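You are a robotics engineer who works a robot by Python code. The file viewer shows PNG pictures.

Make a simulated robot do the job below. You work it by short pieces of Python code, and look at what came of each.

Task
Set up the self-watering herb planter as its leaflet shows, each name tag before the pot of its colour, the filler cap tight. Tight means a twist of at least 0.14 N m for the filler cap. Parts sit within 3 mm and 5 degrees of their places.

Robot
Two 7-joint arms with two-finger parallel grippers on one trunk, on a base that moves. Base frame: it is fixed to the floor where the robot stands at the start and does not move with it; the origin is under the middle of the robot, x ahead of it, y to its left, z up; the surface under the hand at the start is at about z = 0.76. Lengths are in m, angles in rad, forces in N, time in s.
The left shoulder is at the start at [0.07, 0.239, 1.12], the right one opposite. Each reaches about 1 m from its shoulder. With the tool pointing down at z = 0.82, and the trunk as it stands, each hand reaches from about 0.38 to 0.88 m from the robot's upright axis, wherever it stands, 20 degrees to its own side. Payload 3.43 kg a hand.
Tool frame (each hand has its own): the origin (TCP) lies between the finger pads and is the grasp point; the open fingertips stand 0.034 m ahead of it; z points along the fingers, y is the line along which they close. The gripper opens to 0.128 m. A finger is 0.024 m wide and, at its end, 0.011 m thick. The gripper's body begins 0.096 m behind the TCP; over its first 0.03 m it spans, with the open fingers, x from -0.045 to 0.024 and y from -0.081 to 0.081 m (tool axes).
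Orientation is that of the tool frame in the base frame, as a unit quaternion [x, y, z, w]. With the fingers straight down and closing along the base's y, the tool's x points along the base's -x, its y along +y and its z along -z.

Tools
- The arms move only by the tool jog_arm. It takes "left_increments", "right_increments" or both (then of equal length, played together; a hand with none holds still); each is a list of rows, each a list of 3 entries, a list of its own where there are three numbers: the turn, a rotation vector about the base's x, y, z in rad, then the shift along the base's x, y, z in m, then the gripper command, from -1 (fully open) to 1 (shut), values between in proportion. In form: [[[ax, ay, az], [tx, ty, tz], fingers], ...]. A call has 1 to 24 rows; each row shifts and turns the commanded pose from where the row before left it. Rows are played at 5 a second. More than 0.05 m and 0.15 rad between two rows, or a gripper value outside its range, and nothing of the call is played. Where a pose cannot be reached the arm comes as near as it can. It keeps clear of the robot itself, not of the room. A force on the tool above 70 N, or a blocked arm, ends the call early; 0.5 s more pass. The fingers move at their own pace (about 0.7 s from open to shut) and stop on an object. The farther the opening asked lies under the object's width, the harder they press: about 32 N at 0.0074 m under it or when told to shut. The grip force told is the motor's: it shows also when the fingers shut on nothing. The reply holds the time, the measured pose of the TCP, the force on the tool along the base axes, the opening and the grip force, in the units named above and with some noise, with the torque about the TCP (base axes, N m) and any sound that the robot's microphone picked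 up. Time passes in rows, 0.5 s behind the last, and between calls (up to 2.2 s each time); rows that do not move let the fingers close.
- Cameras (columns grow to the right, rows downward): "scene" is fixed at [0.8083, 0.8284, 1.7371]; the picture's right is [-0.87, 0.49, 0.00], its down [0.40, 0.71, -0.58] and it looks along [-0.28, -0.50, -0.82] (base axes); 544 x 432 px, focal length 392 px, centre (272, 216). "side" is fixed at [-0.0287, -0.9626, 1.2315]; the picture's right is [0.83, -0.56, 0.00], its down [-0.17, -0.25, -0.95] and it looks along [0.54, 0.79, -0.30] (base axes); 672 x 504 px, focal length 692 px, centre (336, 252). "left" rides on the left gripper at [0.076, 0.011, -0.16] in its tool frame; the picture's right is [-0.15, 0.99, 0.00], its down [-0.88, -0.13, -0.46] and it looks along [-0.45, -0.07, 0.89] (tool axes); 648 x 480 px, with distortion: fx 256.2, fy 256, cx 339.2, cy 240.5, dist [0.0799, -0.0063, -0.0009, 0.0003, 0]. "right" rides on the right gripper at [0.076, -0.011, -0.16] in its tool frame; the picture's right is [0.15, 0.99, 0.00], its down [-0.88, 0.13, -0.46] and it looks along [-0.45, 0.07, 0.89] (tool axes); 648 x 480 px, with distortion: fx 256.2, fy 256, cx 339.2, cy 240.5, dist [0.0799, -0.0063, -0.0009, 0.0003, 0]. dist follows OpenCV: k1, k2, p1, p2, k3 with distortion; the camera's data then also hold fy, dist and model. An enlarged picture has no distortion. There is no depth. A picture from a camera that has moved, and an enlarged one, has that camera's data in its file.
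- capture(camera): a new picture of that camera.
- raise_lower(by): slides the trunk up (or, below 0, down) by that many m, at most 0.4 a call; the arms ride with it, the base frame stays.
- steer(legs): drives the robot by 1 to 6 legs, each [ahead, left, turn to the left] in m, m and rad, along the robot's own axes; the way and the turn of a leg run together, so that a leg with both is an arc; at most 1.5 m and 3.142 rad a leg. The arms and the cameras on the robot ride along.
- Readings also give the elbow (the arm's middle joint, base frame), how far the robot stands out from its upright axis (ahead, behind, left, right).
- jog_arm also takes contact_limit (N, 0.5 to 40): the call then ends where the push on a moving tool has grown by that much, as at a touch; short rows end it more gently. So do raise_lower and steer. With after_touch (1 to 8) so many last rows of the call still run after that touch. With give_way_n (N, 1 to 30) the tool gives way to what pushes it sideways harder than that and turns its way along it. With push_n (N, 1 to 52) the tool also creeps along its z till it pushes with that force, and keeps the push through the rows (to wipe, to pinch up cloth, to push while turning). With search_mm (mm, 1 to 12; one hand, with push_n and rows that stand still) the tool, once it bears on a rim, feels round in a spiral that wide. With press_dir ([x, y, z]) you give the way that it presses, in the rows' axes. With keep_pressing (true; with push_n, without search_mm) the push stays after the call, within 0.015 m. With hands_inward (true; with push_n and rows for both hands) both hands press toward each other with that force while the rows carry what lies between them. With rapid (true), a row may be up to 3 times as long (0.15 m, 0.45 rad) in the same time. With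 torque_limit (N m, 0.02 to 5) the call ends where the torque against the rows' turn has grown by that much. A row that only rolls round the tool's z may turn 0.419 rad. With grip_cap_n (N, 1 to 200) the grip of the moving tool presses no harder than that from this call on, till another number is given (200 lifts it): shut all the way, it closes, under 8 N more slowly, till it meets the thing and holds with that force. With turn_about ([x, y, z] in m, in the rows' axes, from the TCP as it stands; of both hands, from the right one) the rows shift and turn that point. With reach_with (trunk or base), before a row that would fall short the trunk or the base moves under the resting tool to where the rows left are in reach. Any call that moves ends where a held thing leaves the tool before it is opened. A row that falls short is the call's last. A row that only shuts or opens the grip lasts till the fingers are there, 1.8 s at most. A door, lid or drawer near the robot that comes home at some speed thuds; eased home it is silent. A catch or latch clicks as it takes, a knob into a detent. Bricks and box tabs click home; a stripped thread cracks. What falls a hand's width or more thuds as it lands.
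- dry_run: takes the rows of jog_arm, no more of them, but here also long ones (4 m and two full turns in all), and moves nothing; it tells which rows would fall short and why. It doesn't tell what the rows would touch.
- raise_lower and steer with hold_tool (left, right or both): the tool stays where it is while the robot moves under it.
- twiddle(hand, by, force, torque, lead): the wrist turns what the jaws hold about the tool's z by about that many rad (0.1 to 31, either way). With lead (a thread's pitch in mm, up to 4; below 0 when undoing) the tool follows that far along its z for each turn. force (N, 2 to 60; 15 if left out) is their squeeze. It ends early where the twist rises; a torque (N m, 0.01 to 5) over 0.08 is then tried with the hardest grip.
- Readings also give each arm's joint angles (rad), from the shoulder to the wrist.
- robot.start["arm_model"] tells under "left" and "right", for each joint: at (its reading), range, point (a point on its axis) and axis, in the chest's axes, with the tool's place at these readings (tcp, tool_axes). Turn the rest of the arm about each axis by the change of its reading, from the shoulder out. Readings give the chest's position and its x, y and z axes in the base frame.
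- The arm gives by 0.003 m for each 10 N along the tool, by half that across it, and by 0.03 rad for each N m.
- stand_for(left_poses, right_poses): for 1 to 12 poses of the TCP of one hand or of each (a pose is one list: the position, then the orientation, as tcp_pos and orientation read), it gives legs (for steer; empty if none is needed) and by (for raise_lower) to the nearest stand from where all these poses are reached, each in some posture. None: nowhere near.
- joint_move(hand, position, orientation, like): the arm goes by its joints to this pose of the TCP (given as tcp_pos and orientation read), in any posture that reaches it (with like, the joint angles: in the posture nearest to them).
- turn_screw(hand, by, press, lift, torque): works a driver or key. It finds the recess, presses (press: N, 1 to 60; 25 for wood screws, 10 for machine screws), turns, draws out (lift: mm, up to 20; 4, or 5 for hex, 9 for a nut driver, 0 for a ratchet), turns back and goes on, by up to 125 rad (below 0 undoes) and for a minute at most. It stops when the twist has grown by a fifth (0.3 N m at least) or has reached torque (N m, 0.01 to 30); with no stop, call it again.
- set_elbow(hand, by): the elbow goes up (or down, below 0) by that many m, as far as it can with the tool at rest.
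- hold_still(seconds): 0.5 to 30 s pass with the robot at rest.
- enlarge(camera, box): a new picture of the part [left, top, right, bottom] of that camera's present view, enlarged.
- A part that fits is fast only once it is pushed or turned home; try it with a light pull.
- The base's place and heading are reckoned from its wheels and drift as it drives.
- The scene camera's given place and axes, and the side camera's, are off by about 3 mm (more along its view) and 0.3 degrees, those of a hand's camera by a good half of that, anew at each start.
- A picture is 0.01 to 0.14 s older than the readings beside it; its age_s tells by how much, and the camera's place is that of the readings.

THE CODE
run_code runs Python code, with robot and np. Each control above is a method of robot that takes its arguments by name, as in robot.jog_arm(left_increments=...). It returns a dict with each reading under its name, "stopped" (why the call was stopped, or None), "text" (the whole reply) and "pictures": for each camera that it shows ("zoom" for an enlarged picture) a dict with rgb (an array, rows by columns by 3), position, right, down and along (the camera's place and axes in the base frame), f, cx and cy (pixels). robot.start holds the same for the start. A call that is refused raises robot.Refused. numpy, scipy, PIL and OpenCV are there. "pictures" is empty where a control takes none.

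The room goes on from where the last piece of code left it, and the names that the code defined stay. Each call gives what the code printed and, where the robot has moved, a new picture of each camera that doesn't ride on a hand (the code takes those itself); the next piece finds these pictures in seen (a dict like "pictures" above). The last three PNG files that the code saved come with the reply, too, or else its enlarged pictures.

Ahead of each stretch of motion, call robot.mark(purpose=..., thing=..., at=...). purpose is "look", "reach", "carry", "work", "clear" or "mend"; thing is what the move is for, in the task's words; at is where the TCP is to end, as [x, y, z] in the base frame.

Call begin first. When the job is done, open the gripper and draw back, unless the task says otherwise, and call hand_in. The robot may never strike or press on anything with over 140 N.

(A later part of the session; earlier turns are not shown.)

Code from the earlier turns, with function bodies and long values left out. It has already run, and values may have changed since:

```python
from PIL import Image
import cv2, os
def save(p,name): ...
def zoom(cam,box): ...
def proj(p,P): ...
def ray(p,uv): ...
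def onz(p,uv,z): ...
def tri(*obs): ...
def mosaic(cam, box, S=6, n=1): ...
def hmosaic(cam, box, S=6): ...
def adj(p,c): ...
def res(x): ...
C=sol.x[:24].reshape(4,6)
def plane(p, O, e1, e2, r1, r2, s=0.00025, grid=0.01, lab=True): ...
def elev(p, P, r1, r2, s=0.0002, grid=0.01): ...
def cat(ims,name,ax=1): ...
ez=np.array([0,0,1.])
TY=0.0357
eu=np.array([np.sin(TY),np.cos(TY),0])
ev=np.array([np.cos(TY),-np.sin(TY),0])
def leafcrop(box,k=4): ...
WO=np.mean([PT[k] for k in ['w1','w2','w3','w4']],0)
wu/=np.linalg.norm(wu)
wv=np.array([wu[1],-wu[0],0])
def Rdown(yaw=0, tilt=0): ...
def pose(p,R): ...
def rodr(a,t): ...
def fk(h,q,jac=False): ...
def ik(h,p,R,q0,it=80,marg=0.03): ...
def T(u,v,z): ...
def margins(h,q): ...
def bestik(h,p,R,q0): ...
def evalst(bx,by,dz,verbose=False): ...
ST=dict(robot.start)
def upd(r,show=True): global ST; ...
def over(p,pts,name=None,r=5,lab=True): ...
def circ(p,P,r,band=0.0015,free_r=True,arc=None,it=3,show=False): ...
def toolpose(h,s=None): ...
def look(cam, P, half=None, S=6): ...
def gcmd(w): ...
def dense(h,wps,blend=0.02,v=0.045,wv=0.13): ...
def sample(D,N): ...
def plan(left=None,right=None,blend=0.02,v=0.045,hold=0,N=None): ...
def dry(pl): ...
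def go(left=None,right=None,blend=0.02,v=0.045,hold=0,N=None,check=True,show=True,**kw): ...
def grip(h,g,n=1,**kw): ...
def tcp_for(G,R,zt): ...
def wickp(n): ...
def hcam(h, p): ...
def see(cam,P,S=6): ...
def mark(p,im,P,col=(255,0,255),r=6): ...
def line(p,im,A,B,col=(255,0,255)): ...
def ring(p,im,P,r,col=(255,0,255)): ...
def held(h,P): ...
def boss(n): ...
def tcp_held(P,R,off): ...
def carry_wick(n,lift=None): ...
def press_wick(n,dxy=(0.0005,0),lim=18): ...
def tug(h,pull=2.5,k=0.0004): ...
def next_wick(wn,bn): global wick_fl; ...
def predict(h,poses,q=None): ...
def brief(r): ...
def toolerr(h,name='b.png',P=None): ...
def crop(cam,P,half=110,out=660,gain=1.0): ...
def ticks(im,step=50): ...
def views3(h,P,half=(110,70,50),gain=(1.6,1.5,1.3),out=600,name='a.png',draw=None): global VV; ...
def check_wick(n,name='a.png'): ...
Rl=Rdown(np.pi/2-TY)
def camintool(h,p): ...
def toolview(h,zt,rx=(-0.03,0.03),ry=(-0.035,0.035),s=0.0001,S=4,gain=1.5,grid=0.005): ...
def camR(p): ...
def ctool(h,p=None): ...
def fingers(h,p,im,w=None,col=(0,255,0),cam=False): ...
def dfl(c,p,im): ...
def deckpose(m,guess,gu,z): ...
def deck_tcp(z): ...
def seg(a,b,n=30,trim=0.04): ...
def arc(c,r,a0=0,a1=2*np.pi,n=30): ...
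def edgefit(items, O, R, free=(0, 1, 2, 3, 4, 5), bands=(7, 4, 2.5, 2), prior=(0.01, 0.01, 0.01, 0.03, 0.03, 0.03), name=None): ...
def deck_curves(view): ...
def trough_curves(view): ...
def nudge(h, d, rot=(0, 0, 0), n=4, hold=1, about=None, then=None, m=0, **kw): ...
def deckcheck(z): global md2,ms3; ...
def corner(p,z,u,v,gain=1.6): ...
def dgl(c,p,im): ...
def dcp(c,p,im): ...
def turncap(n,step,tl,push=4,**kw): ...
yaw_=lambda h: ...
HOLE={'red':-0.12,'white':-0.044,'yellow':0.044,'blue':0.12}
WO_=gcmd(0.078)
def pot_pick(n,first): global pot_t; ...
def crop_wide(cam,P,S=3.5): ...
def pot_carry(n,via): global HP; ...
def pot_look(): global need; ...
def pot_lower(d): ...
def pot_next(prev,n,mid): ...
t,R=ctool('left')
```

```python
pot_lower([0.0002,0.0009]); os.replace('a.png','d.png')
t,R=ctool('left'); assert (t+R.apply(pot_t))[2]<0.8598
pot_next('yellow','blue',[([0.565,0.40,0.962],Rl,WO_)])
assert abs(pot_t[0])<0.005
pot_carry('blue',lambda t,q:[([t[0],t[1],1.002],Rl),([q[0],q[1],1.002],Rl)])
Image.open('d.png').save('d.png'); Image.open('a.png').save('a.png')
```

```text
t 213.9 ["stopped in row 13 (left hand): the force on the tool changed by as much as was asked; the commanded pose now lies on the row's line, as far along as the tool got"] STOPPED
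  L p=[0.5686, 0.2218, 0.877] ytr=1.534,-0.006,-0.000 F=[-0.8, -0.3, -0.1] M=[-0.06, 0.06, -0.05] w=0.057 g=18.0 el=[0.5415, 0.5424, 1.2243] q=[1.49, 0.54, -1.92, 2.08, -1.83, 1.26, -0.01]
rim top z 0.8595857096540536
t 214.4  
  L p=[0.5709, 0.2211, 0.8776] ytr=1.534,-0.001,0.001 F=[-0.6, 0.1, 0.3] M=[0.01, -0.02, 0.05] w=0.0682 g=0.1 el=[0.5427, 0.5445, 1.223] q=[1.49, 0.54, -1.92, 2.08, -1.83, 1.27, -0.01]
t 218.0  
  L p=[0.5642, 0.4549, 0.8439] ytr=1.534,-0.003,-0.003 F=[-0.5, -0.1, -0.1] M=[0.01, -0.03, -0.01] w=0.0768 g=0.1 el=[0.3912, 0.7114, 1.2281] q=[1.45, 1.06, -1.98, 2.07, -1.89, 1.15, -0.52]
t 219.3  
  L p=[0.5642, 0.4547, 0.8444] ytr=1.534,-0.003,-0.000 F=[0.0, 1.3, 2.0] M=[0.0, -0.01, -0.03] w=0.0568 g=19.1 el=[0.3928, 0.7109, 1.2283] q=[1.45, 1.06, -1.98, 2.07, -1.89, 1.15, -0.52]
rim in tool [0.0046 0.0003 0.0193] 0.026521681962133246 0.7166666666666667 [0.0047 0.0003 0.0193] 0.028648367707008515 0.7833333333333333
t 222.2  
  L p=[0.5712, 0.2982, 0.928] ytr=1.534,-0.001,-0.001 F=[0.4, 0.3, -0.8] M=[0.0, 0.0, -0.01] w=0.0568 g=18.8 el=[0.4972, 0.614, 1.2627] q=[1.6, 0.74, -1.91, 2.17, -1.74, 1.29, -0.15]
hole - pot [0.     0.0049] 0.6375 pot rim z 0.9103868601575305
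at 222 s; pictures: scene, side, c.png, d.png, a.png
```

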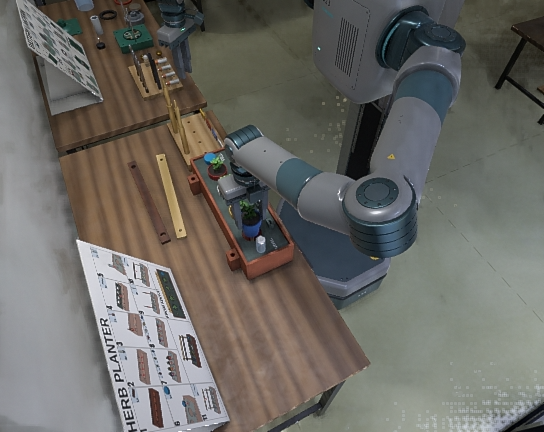

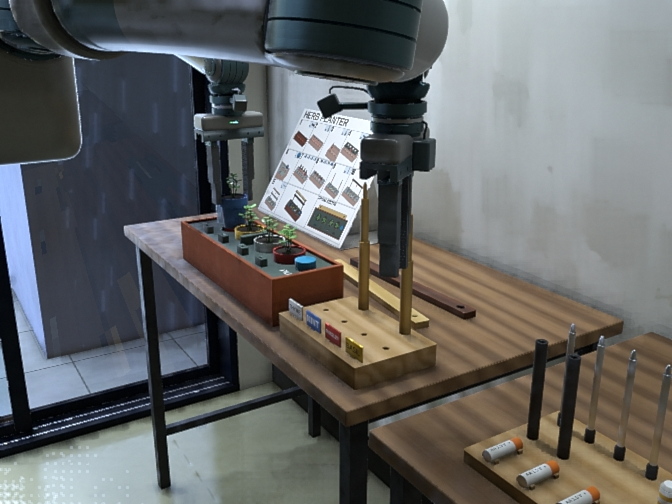

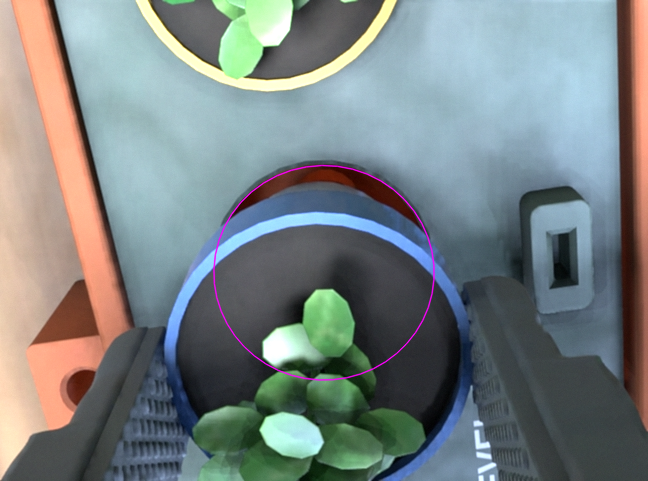

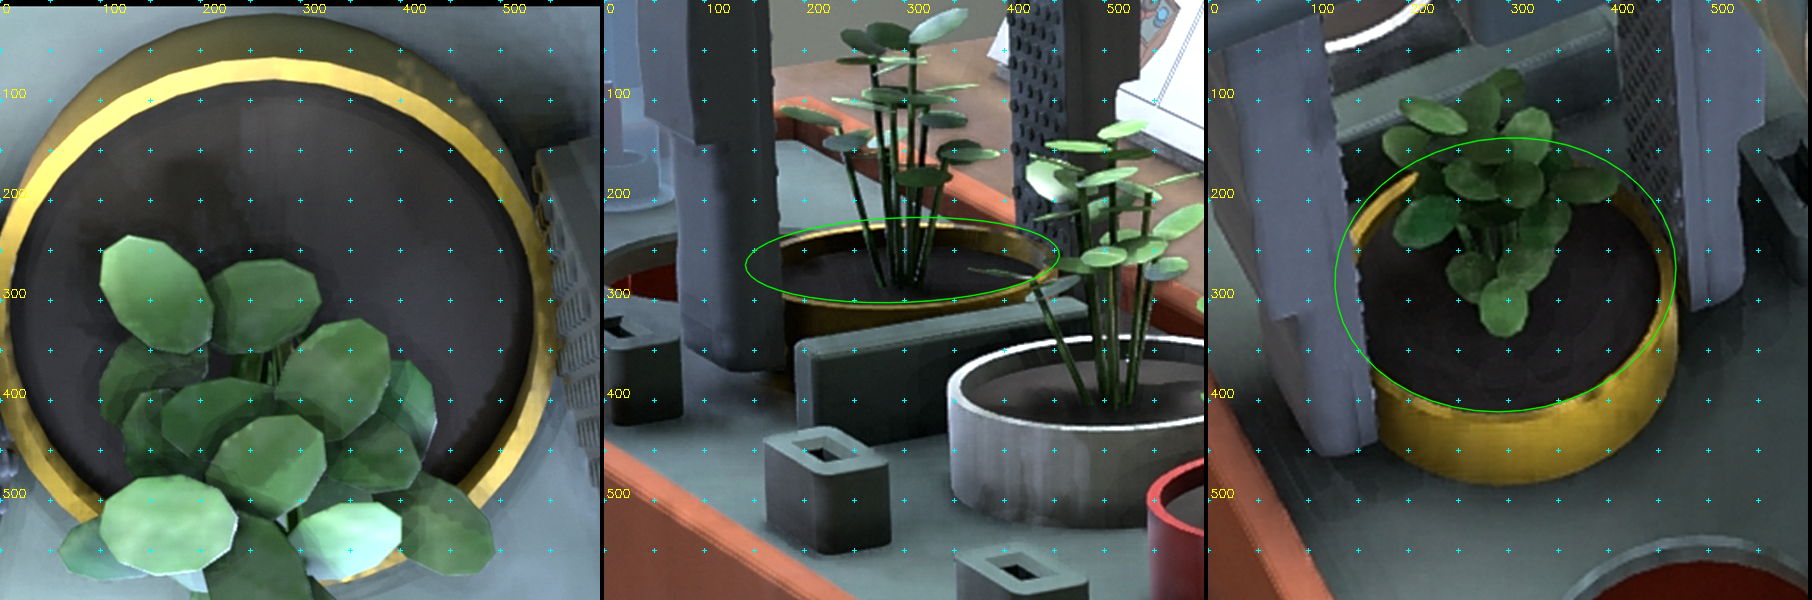

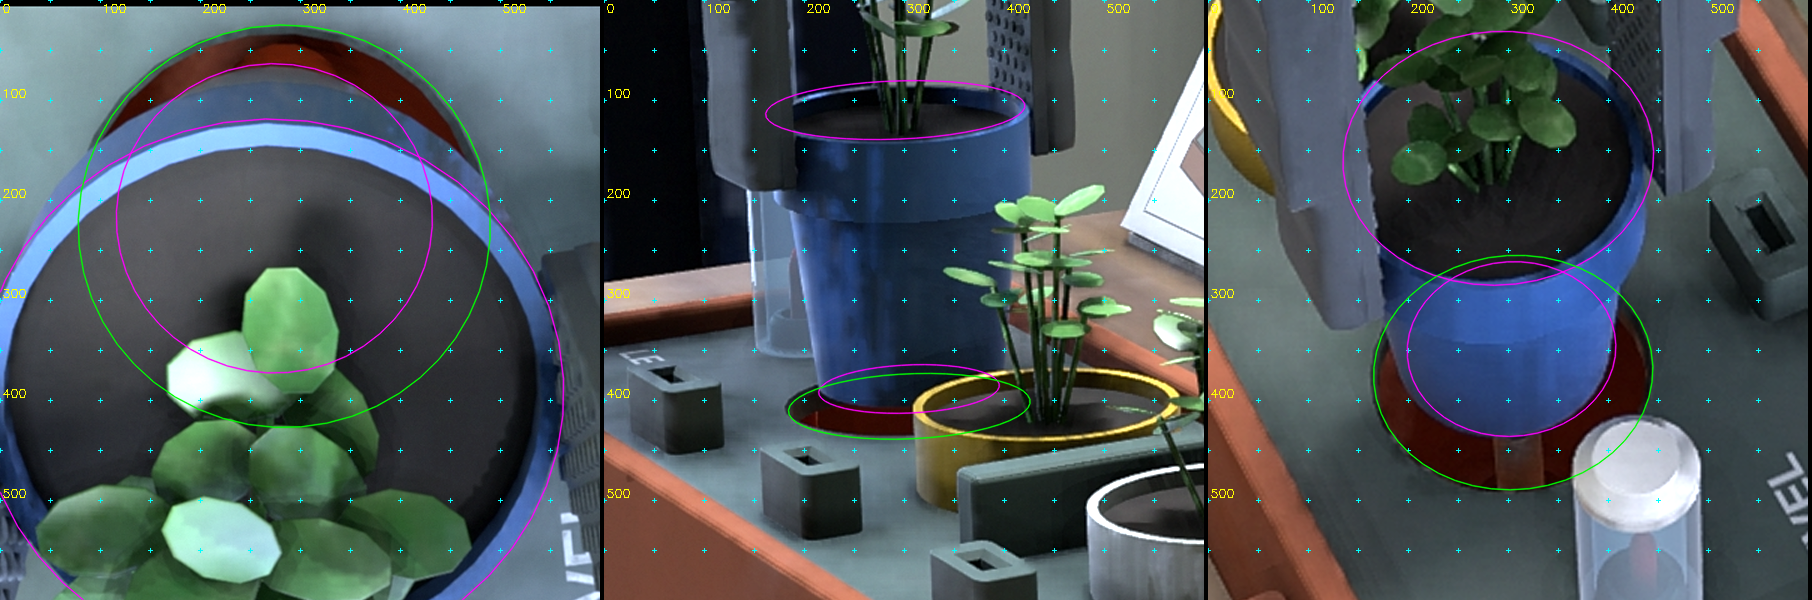

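```python
r=nudge('left',[0,0.0034,-0.008],n=2,then=[0,0,-0.046],m=10,hold=2,contact_limit=6)
t,R=ctool('left'); print('rim top z',(t+R.apply(pot_t))[2])
def dd(c,p,im):
    if c!='left': ring(p,im,HP+ez*0.0187,0.029,(0,255,0))
views3('left',HP+ez*0.012,half=(240,170,110),gain=(1.3,1.4,1.3),draw=dd)
rs=adj(mosaic('scene',[160,80,245,170]),C[0]); rd=adj(mosaic('side',[270,170,450,390],S=6),C[1])
cat([np.clip(plane(p,WO+ez*0.8183,-wu,wv,(-0.125,0.125),(-0.075,-0.04),s=0.00015,grid=0.005)*1.2,0,255).astype(np.uint8) for p in [rs,rd]]+[plane(p,WO+ez*0.7935,-wu,wv,(-0.125,0.125),(-0.015,0.015),s=0.00015,grid=0.005) for p in [rs,rd]],'b.png',0)
```

```text
t 225.4 ["stopped in row 14 (left hand): the force on the tool changed by as much as was asked; the commanded pose now lies on the row's line, as far along as the tool got"] STOPPED
  L p=[0.5708, 0.3004, 0.8775] ytr=1.534,-0.003,-0.000 F=[-0.1, 0.1, 0.3] M=[0.0, 0.01, 0.01] w=0.0568 g=18.5 el=[0.5006, 0.6121, 1.2273] q=[1.51, 0.73, -1.94, 2.13, -1.84, 1.25, -0.15]
rim top z 0.857596649310273
at 225 s; pictures: scene, side, a.png, b.png
```

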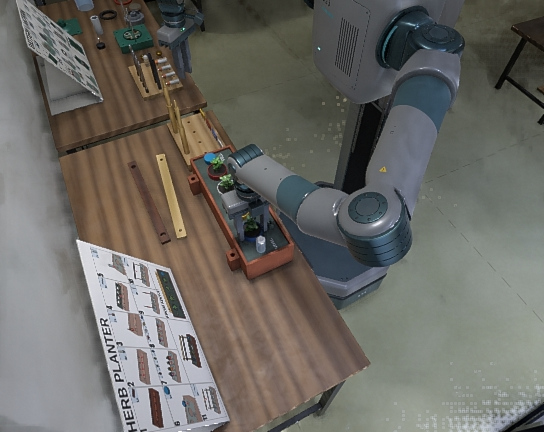

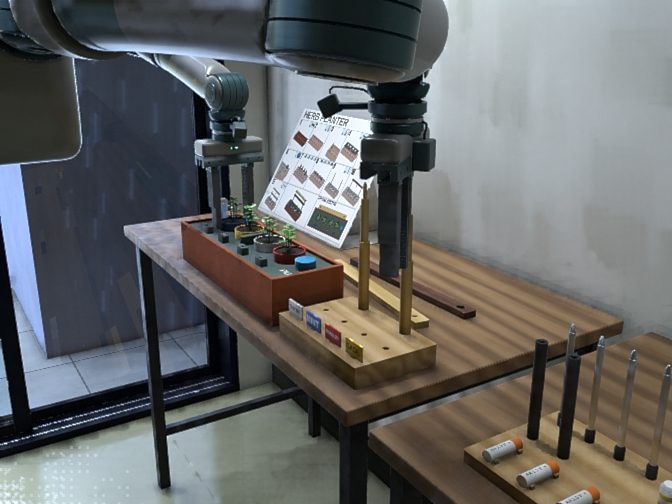

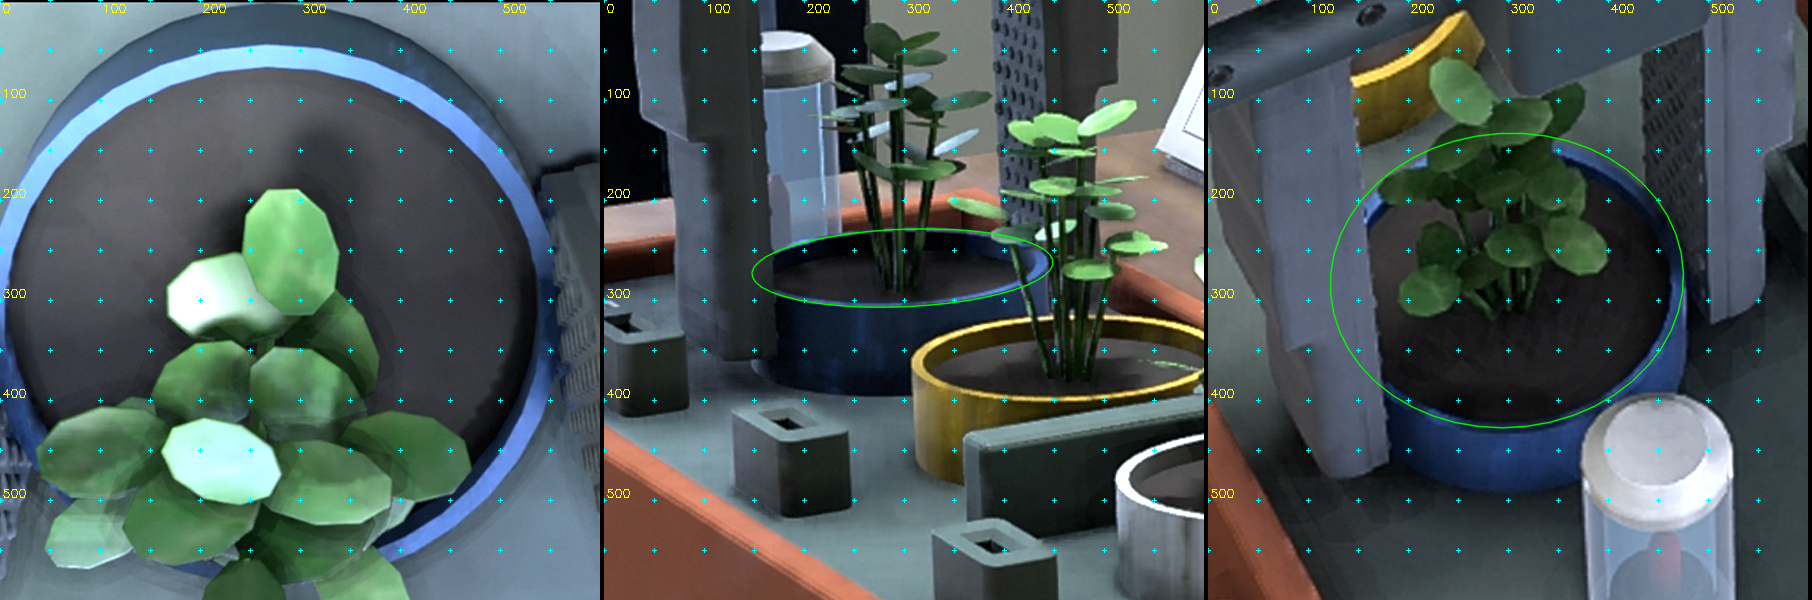

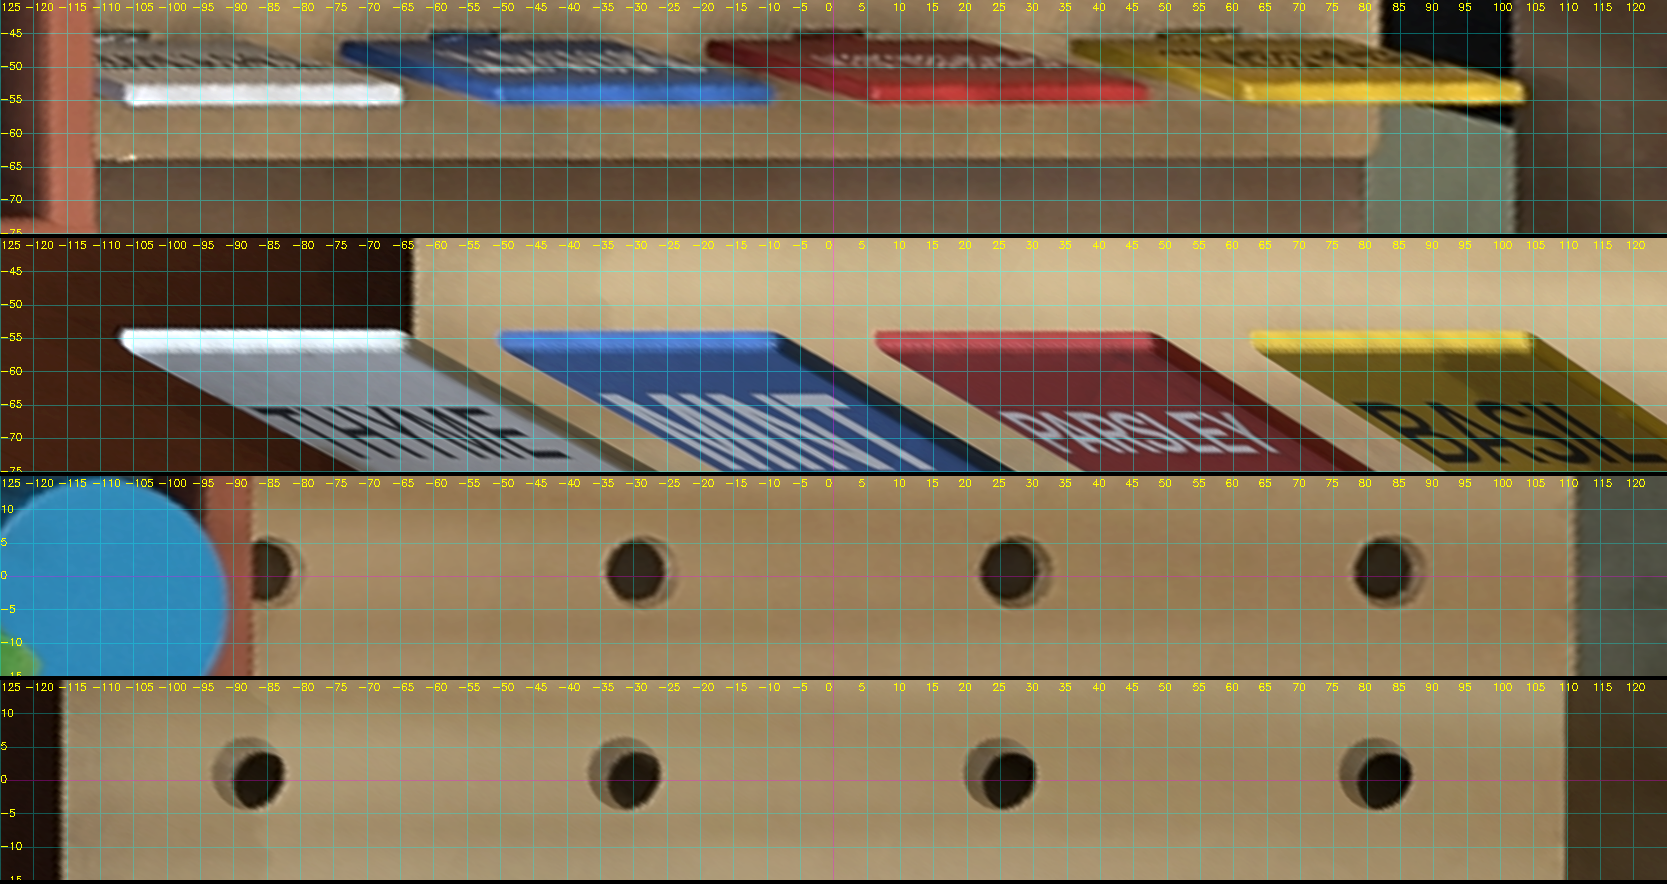

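```python
ACT=['left','right']
t,R=toolpose('left')
robot.mark(purpose='clear',thing='blue pot',at=[0.52,0.60,0.99])
r=grip('left',gcmd(0.068),grip_cap_n=200)
TAGU={'white':0.0855,'blue':0.0295,'red':-0.0268,'yellow':-0.083}
RY=np.arctan2(wu[0],wu[1]); Rtp=Rdown(-np.pi/2-RY); Rts=Rdown(-np.pi/2-TY)
OFFR=np.array([0.001,-0.0003,0])
def tagp(n): return WO+wu*TAGU[n]-wv*0.0546
a=tagp('blue')+OFFR
robot.mark(purpose='reach',thing='blue name tag',at=(a+ez*0.8345).tolist())
t,R=toolpose('left')
r=go(left=[([t[0],t[1],0.96],Rl,None,0.03),([0.55,0.42,0.985],Rl),([0.52,0.60,0.99],Rl,-1.0)],
     right=[(a+ez*0.93,Rtp,gcmd(0.022)),(a+ez*0.862,Rtp,None,0.022)],blend=0.018,hold=2)
ACT=['right']
def tag_look(n):
    global tp
    P=tagp(n)+ez*0.8185; tp=see('right',P+OFFR); t,R=ctool('right',tp)
    im=plane(tp,[t[0],t[1],0.8185],R.apply([0,1,0]),R.apply([1,0,0]),(-0.02,0.02),(-0.03,0.03),s=0.00008,grid=0.005)
    print('ctool',t,'minus reading',t-toolpose('right')[0]); return np.clip(im*1.8,0,255).astype(np.uint8)
im=tag_look('blue'); p2=crop('side',tagp('blue')+ez*0.82,170,750,1.3); cat([im,fingers('right',p2,ticks(p2['rgb']))],'a.png')
```

```text
t 226.0  
  L p=[0.5708, 0.3001, 0.8778] ytr=1.534,-0.003,0.003 F=[-0.1, 0.7, -0.3] M=[-0.01, -0.01, -0.02] w=0.0679 g=0.0 el=[0.5014, 0.6164, 1.2302] q=[1.51, 0.73, -1.94, 2.13, -1.84, 1.25, -0.15]
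  R p=[0.5, -0.3122, 0.9719] ytr=-0.999,0.003,0.004 F=[-0.4, 0.2, -0.1] M=[-0.03, -0.02, 0.02] w=0.0257 g=0.0 el=[0.2567, -0.5487, 1.2497] q=[1.41, 1.42, -1.58, 2.29, -1.7, 1.46, -1.27]
t 229.6  
  L p=[0.5217, 0.6016, 0.9895] ytr=1.531,-0.001,-0.004 F=[-0.2, -0.1, 0.2] M=[-0.02, 0.0, 0.01] w=0.1279 g=0.0 el=[0.232, 0.7739, 1.2723] q=[1.76, 1.48, -1.9, 2.12, -1.63, 1.44, -0.97]
  R p=[0.4897, -0.1383, 0.8602] ytr=-1.613,0.006,0.000 F=[-0.6, -0.3, 0.0] M=[0.02, 0.0, -0.01] w=0.0215 g=0.0 el=[0.4088, -0.4631, 1.1619] q=[1.16, 0.96, -1.66, 2.34, -2.04, 1.44, -0.11]
ctool [ 0.4914 -0.1386  0.8608] minus reading [ 0.0017 -0.0003  0.0006]
at 230 s; pictures: scene, side, a.png
```

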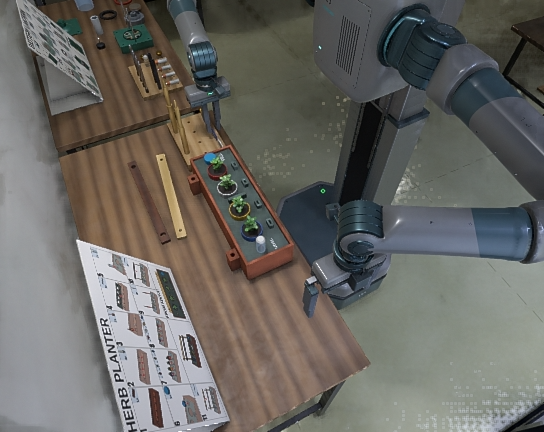

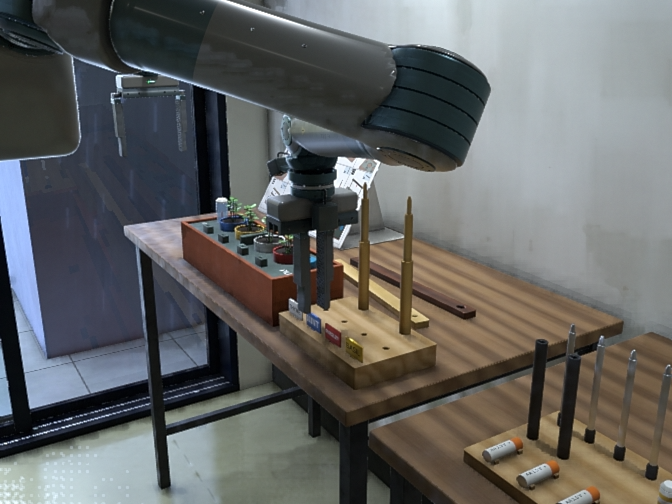

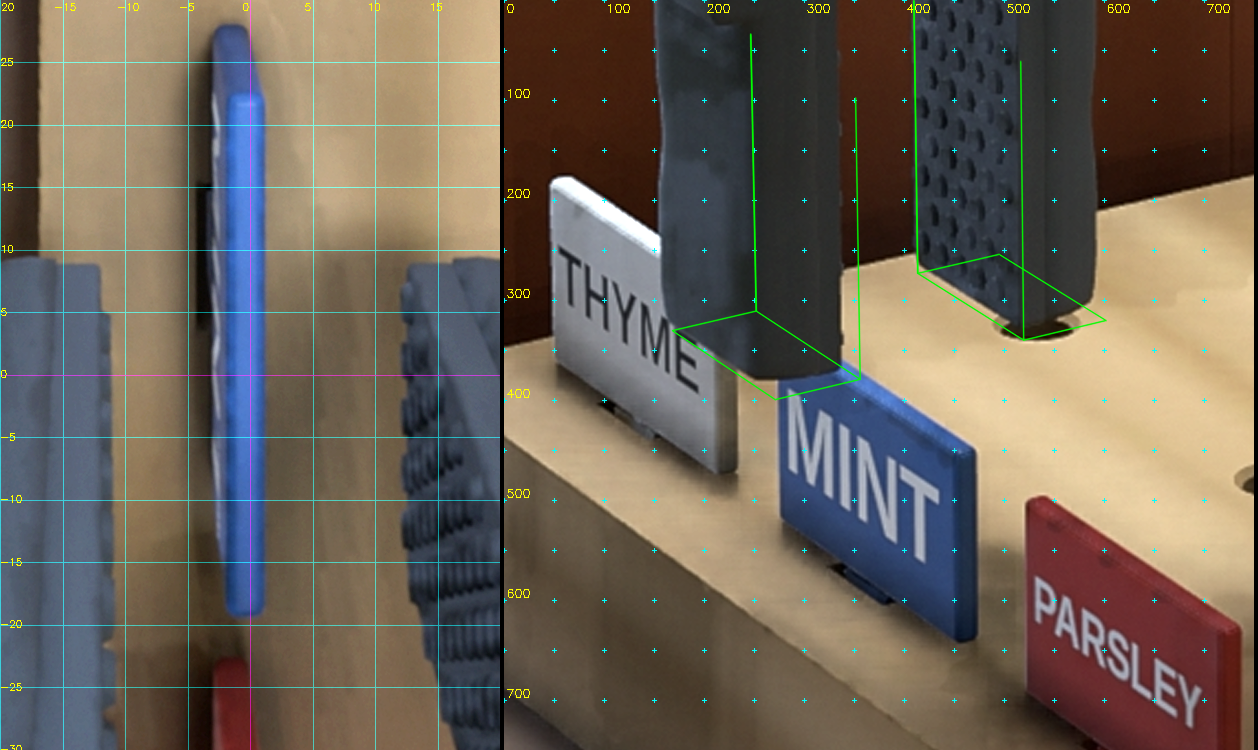

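```python
def slot(n): return T(HOLE[n],-0.0553,0.8543)
def tag_take(n,dx,dy):
    global tag_t
    t,R=toolpose('right'); tc,_=ctool('right'); a=t+R.apply([dx,dy,0]); a[2]=t[2]+(0.8345-tc[2])
    r=go(right=[(a+[0,0,0.017],Rtp,None,0.01),(a,Rtp,None,0.009)],blend=0,check=False,hold=1)
    r=grip('right',1.0); assert 0.0005<r['right_gripper_width']<0.004
    t,R=ctool('right'); tag_t=np.array([0,0,t[2]-0.8185]); print('tag top in tool',tag_t)   # middle of the top edge
    im=tag_look(n); Image.fromarray(im).save('b.png')
    q=tcp_held(slot(n)+OFFR+ez*0.0235,Rts,tag_t)
    robot.mark(purpose='carry',thing=n+' name tag',at=q.tolist())
    t,R=toolpose('right')
    r=go(right=[(t+[0,0,0.018],Rtp,None,0.014),([t[0],t[1],0.935],Rtp),([q[0],q[1],0.935],Rts),(q+[0,0,0.02],Rts,None,0.012)],blend=0.012,hold=2)
    slot_look(n)
def slot_look(n):
    global sp
    sp=see('right',slot(n)); t,R=ctool('right',sp); B=t+R.apply(tag_t); print('tag top',B,'reading',ST['right_tcp_pos'])
    a=np.clip(plane(sp,[B[0],B[1],0.8543],ev,eu,(-0.015,0.015),(-0.025,0.035),s=0.00008,grid=0.005)*1.6,0,255).astype(np.uint8)
    p2=crop('side',slot(n)+ez*0.015,100,700,1.4); p3=crop('scene',slot(n)+ez*0.01,60,600,1.4); ims=[a]
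    global VV; VV={'side':p2,'scene':p3}
    for p in (p2,p3):
        im=ticks(p['rgb']); line(p,im,slot(n),slot(n)+ez*0.045); line(p,im,slot(n)-eu*0.013,slot(n)+eu*0.013,(0,255,0)); ims.append(im)
    cat(ims,'a.png')
tag_take('blue',0.0017,-0.0004)
```

```text
t 231.0  
  R p=[0.488, -0.1355, 0.834] ytr=-1.613,-0.001,0.001 F=[0.5, -0.4, -0.2] M=[0.0, 0.0, 0.01] w=0.0215 g=0.2 el=[0.4116, -0.4534, 1.1485] q=[1.13, 0.95, -1.7, 2.31, -2.1, 1.39, -0.11]
t 231.6  
  R p=[0.4882, -0.1353, 0.8336] ytr=-1.613,0.001,0.004 F=[1.2, 0.7, 1.7] M=[0.0, -0.04, -0.03] w=0.0019 g=32.3 el=[0.4116, -0.4534, 1.1485] q=[1.13, 0.95, -1.7, 2.3, -2.1, 1.39, -0.1]
tag top in tool [0.     0.     0.0159]
ctool [ 0.4898 -0.1362  0.8344] minus reading [ 0.0016 -0.0009  0.0008]
t 235.5  
  R p=[0.5173, 0.2962, 0.9156] ytr=-1.613,-0.003,-0.006 F=[-0.6, 0.9, 0.9] M=[0.02, -0.01, -0.01] w=0.0019 g=32.0 el=[0.5631, -0.0405, 1.1484] q=[1.28, -0.13, -1.6, 1.69, -1.86, 1.6, 0.28]
tag top [0.5173 0.2964 0.8985] reading [0.5173, 0.2962, 0.9156]
at 236 s; pictures: scene, side, b.png, a.png
```

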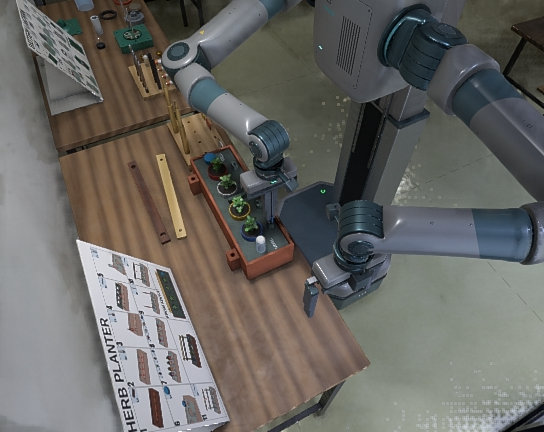

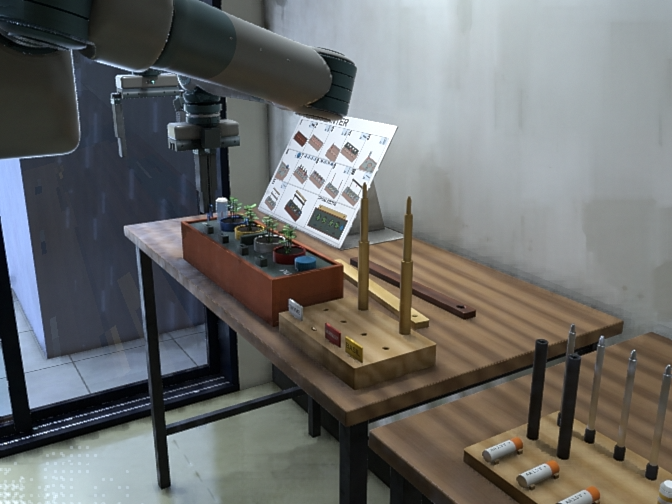

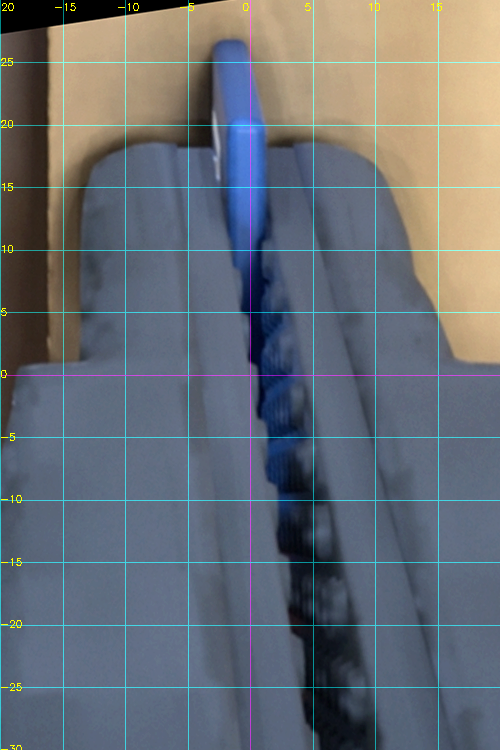

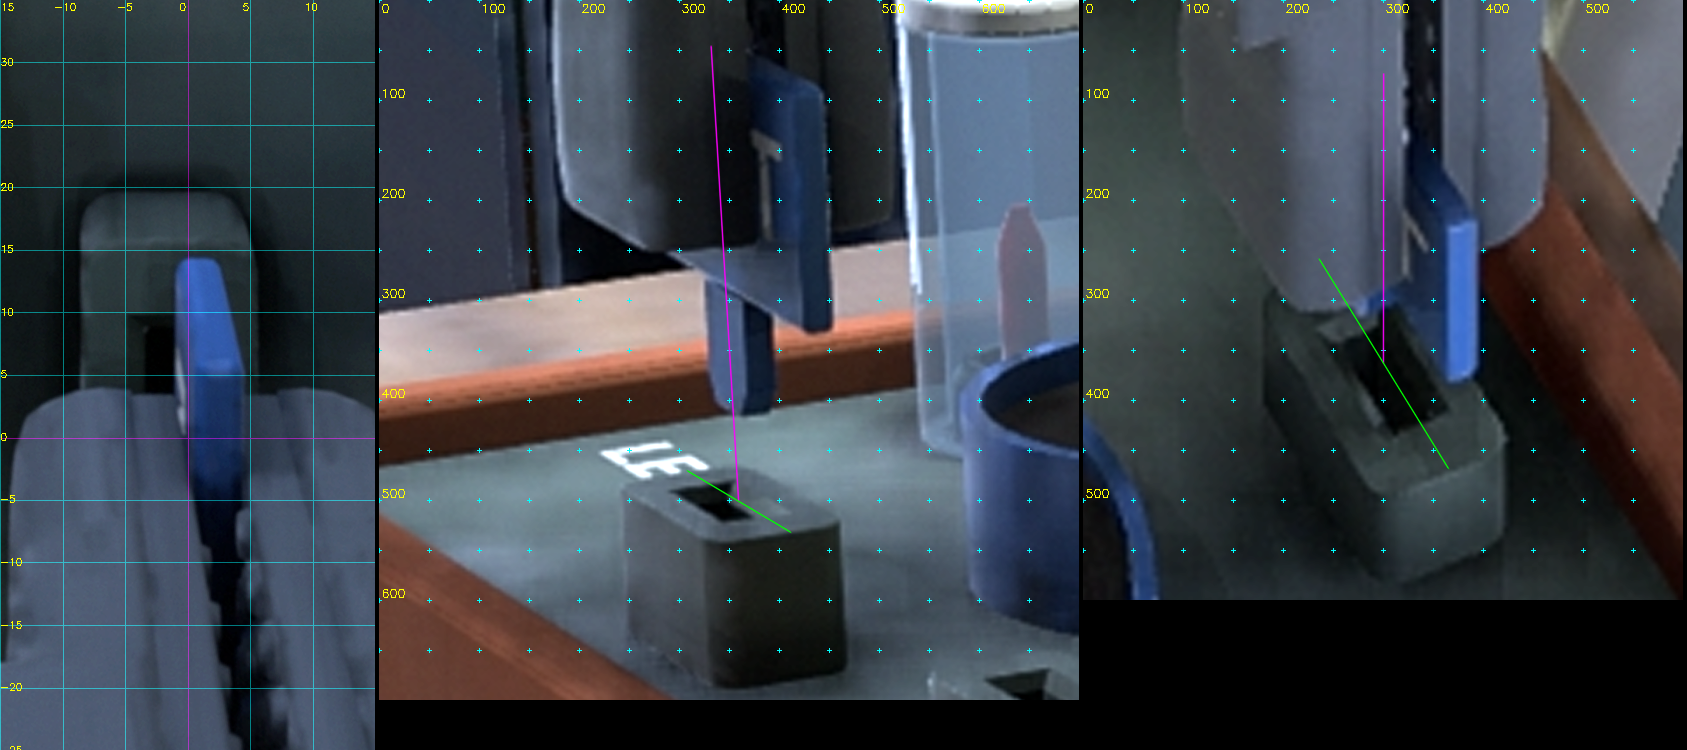

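```python
def tag_press(n,d_u,d_v):
    d=eu*d_u+ev*d_v; t,R=ctool('right'); gap=(t+R.apply(tag_t))[2]-(0.8543+0.0235)
    robot.mark(purpose='work',thing=n+' name tag',at=(toolpose('right')[0]+d-ez*gap).tolist())
    r=nudge('right',d-ez*0.004,n=3,then=[0,0,-(gap-0.004+0.0055)],m=7,hold=2,contact_limit=16)
    t,R=ctool('right'); print('tag top above slot',(t+R.apply(tag_t))[2]-0.8543); return r
r=tag_press('blue',0.003,-0.0012); slot_look('blue')
```

```text
t 238.1  
  R p=[0.5144, 0.3008, 0.8937] ytr=-1.613,0.001,-0.001 F=[0.8, -3.5, 15.3] M=[-0.13, -0.03, -0.03] w=0.0019 g=31.8 el=[0.5588, -0.0342, 1.1379] q=[1.25, -0.14, -1.63, 1.65, -1.89, 1.58, 0.27]
tag top above slot 0.02364153947419101
tag top [0.5166 0.3001 0.8779] reading [0.5144, 0.3008, 0.8937]
at 238 s; pictures: scene, side, a.png
```

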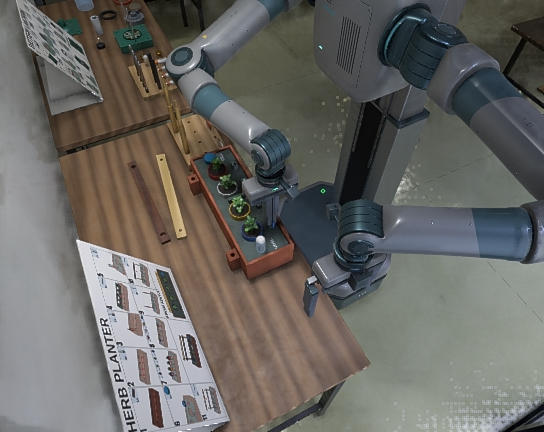

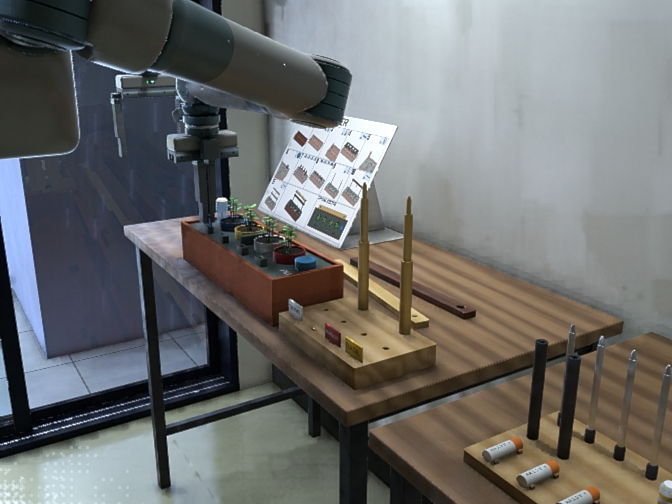

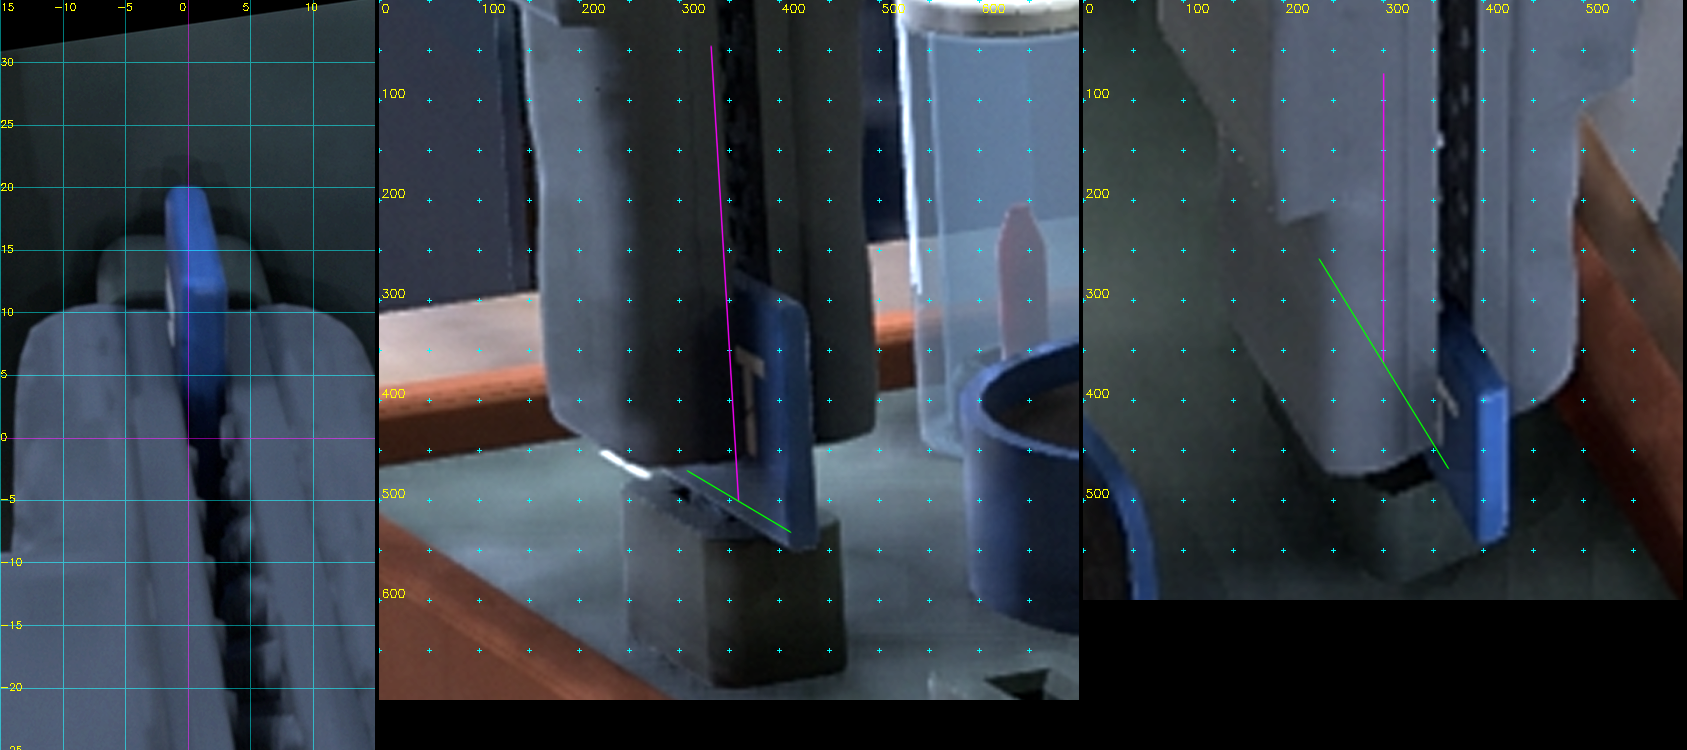

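```python
z0=ctool('right')[0][2]
r=tug('right',2.0,0.00036); print('rose',ctool('right')[0][2]-z0); slot_look('blue')
```

```text
t 239.0  
  R p=[0.5144, 0.3008, 0.894] ytr=-1.613,0.000,-0.003 F=[1.2, -1.8, -0.5] M=[-0.1, -0.08, 0.05] w=0.0019 g=32.3 el=[0.5589, -0.0392, 1.1374] q=[1.26, -0.14, -1.63, 1.66, -1.88, 1.58, 0.27]
tug: rose 0.0003 Fz -0.5
rose -0.0013025998573843456
tag top [0.5173 0.3    0.8766] reading [0.5144, 0.3008, 0.894]
at 239 s; pictures: scene, side, a.png
```

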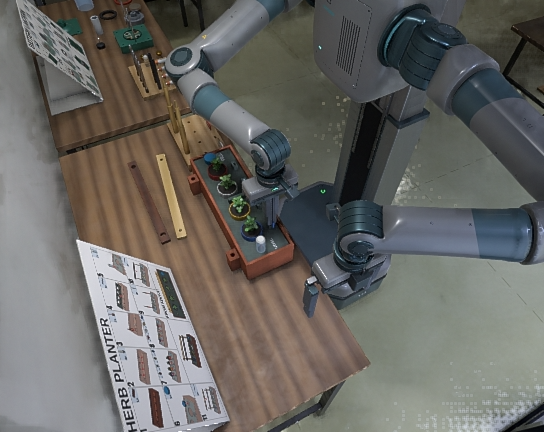

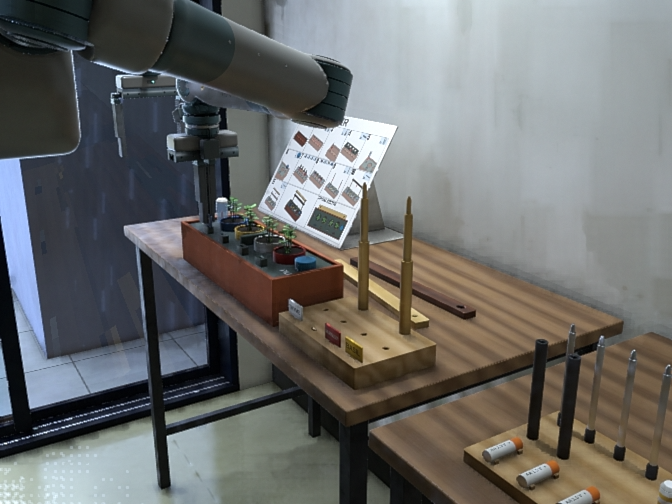

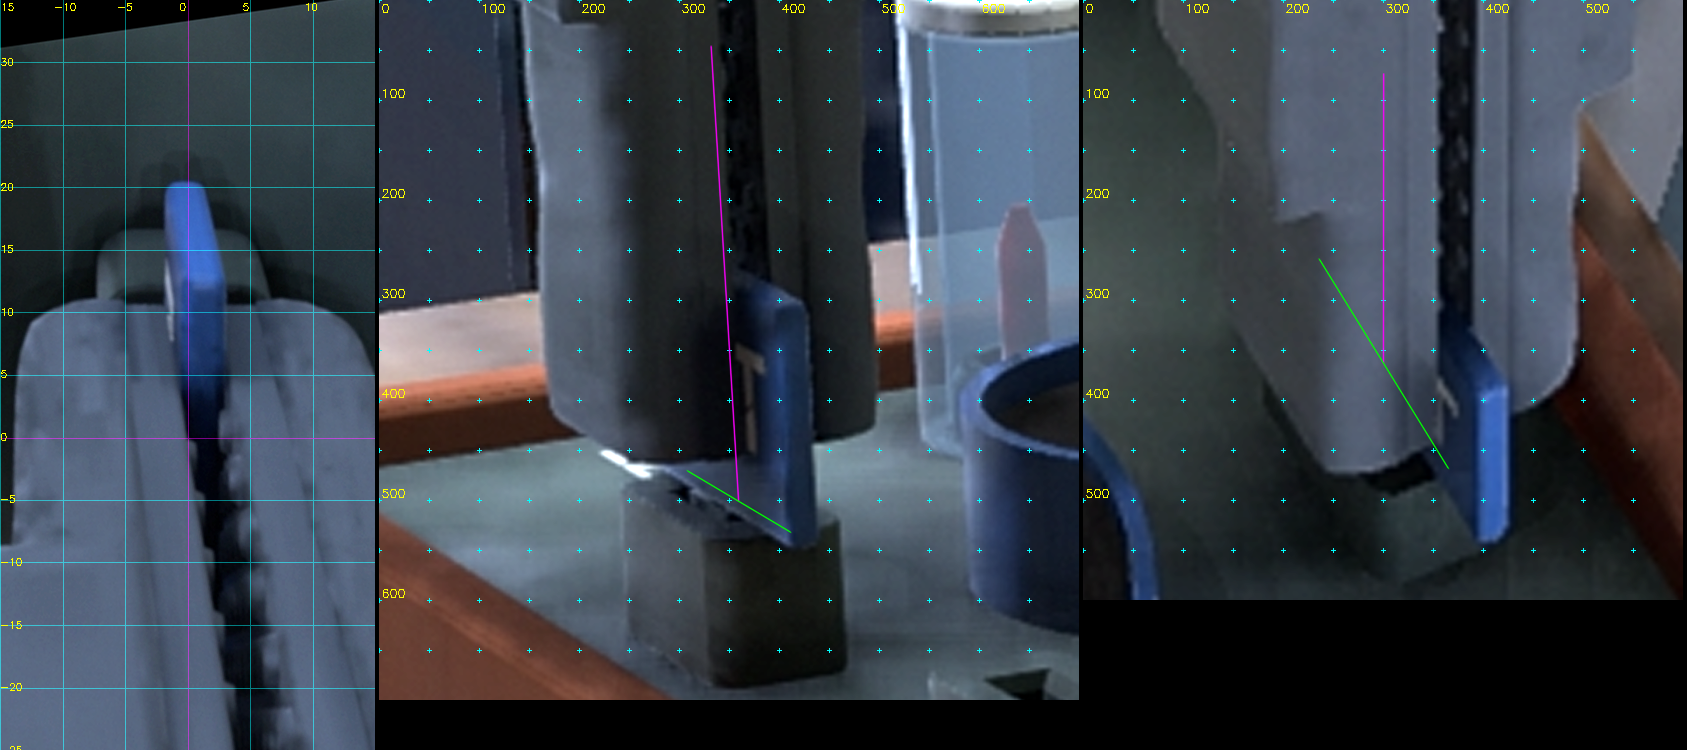

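```python
r=nudge('right',[0,0,0.0012],n=1,hold=3); slot_look('blue')
```

```text
t 239.9  
  R p=[0.5146, 0.3003, 0.8962] ytr=-1.613,0.000,-0.003 F=[1.5, -2.1, -1.1] M=[-0.1, -0.05, 0.01] w=0.0019 g=32.1 el=[0.5593, -0.0383, 1.1408] q=[1.26, -0.14, -1.63, 1.66, -1.88, 1.58, 0.27]
tag top [0.5159 0.3018 0.8784] reading [0.5146, 0.3003, 0.8962]
at 240 s; pictures: scene, side, a.png
```

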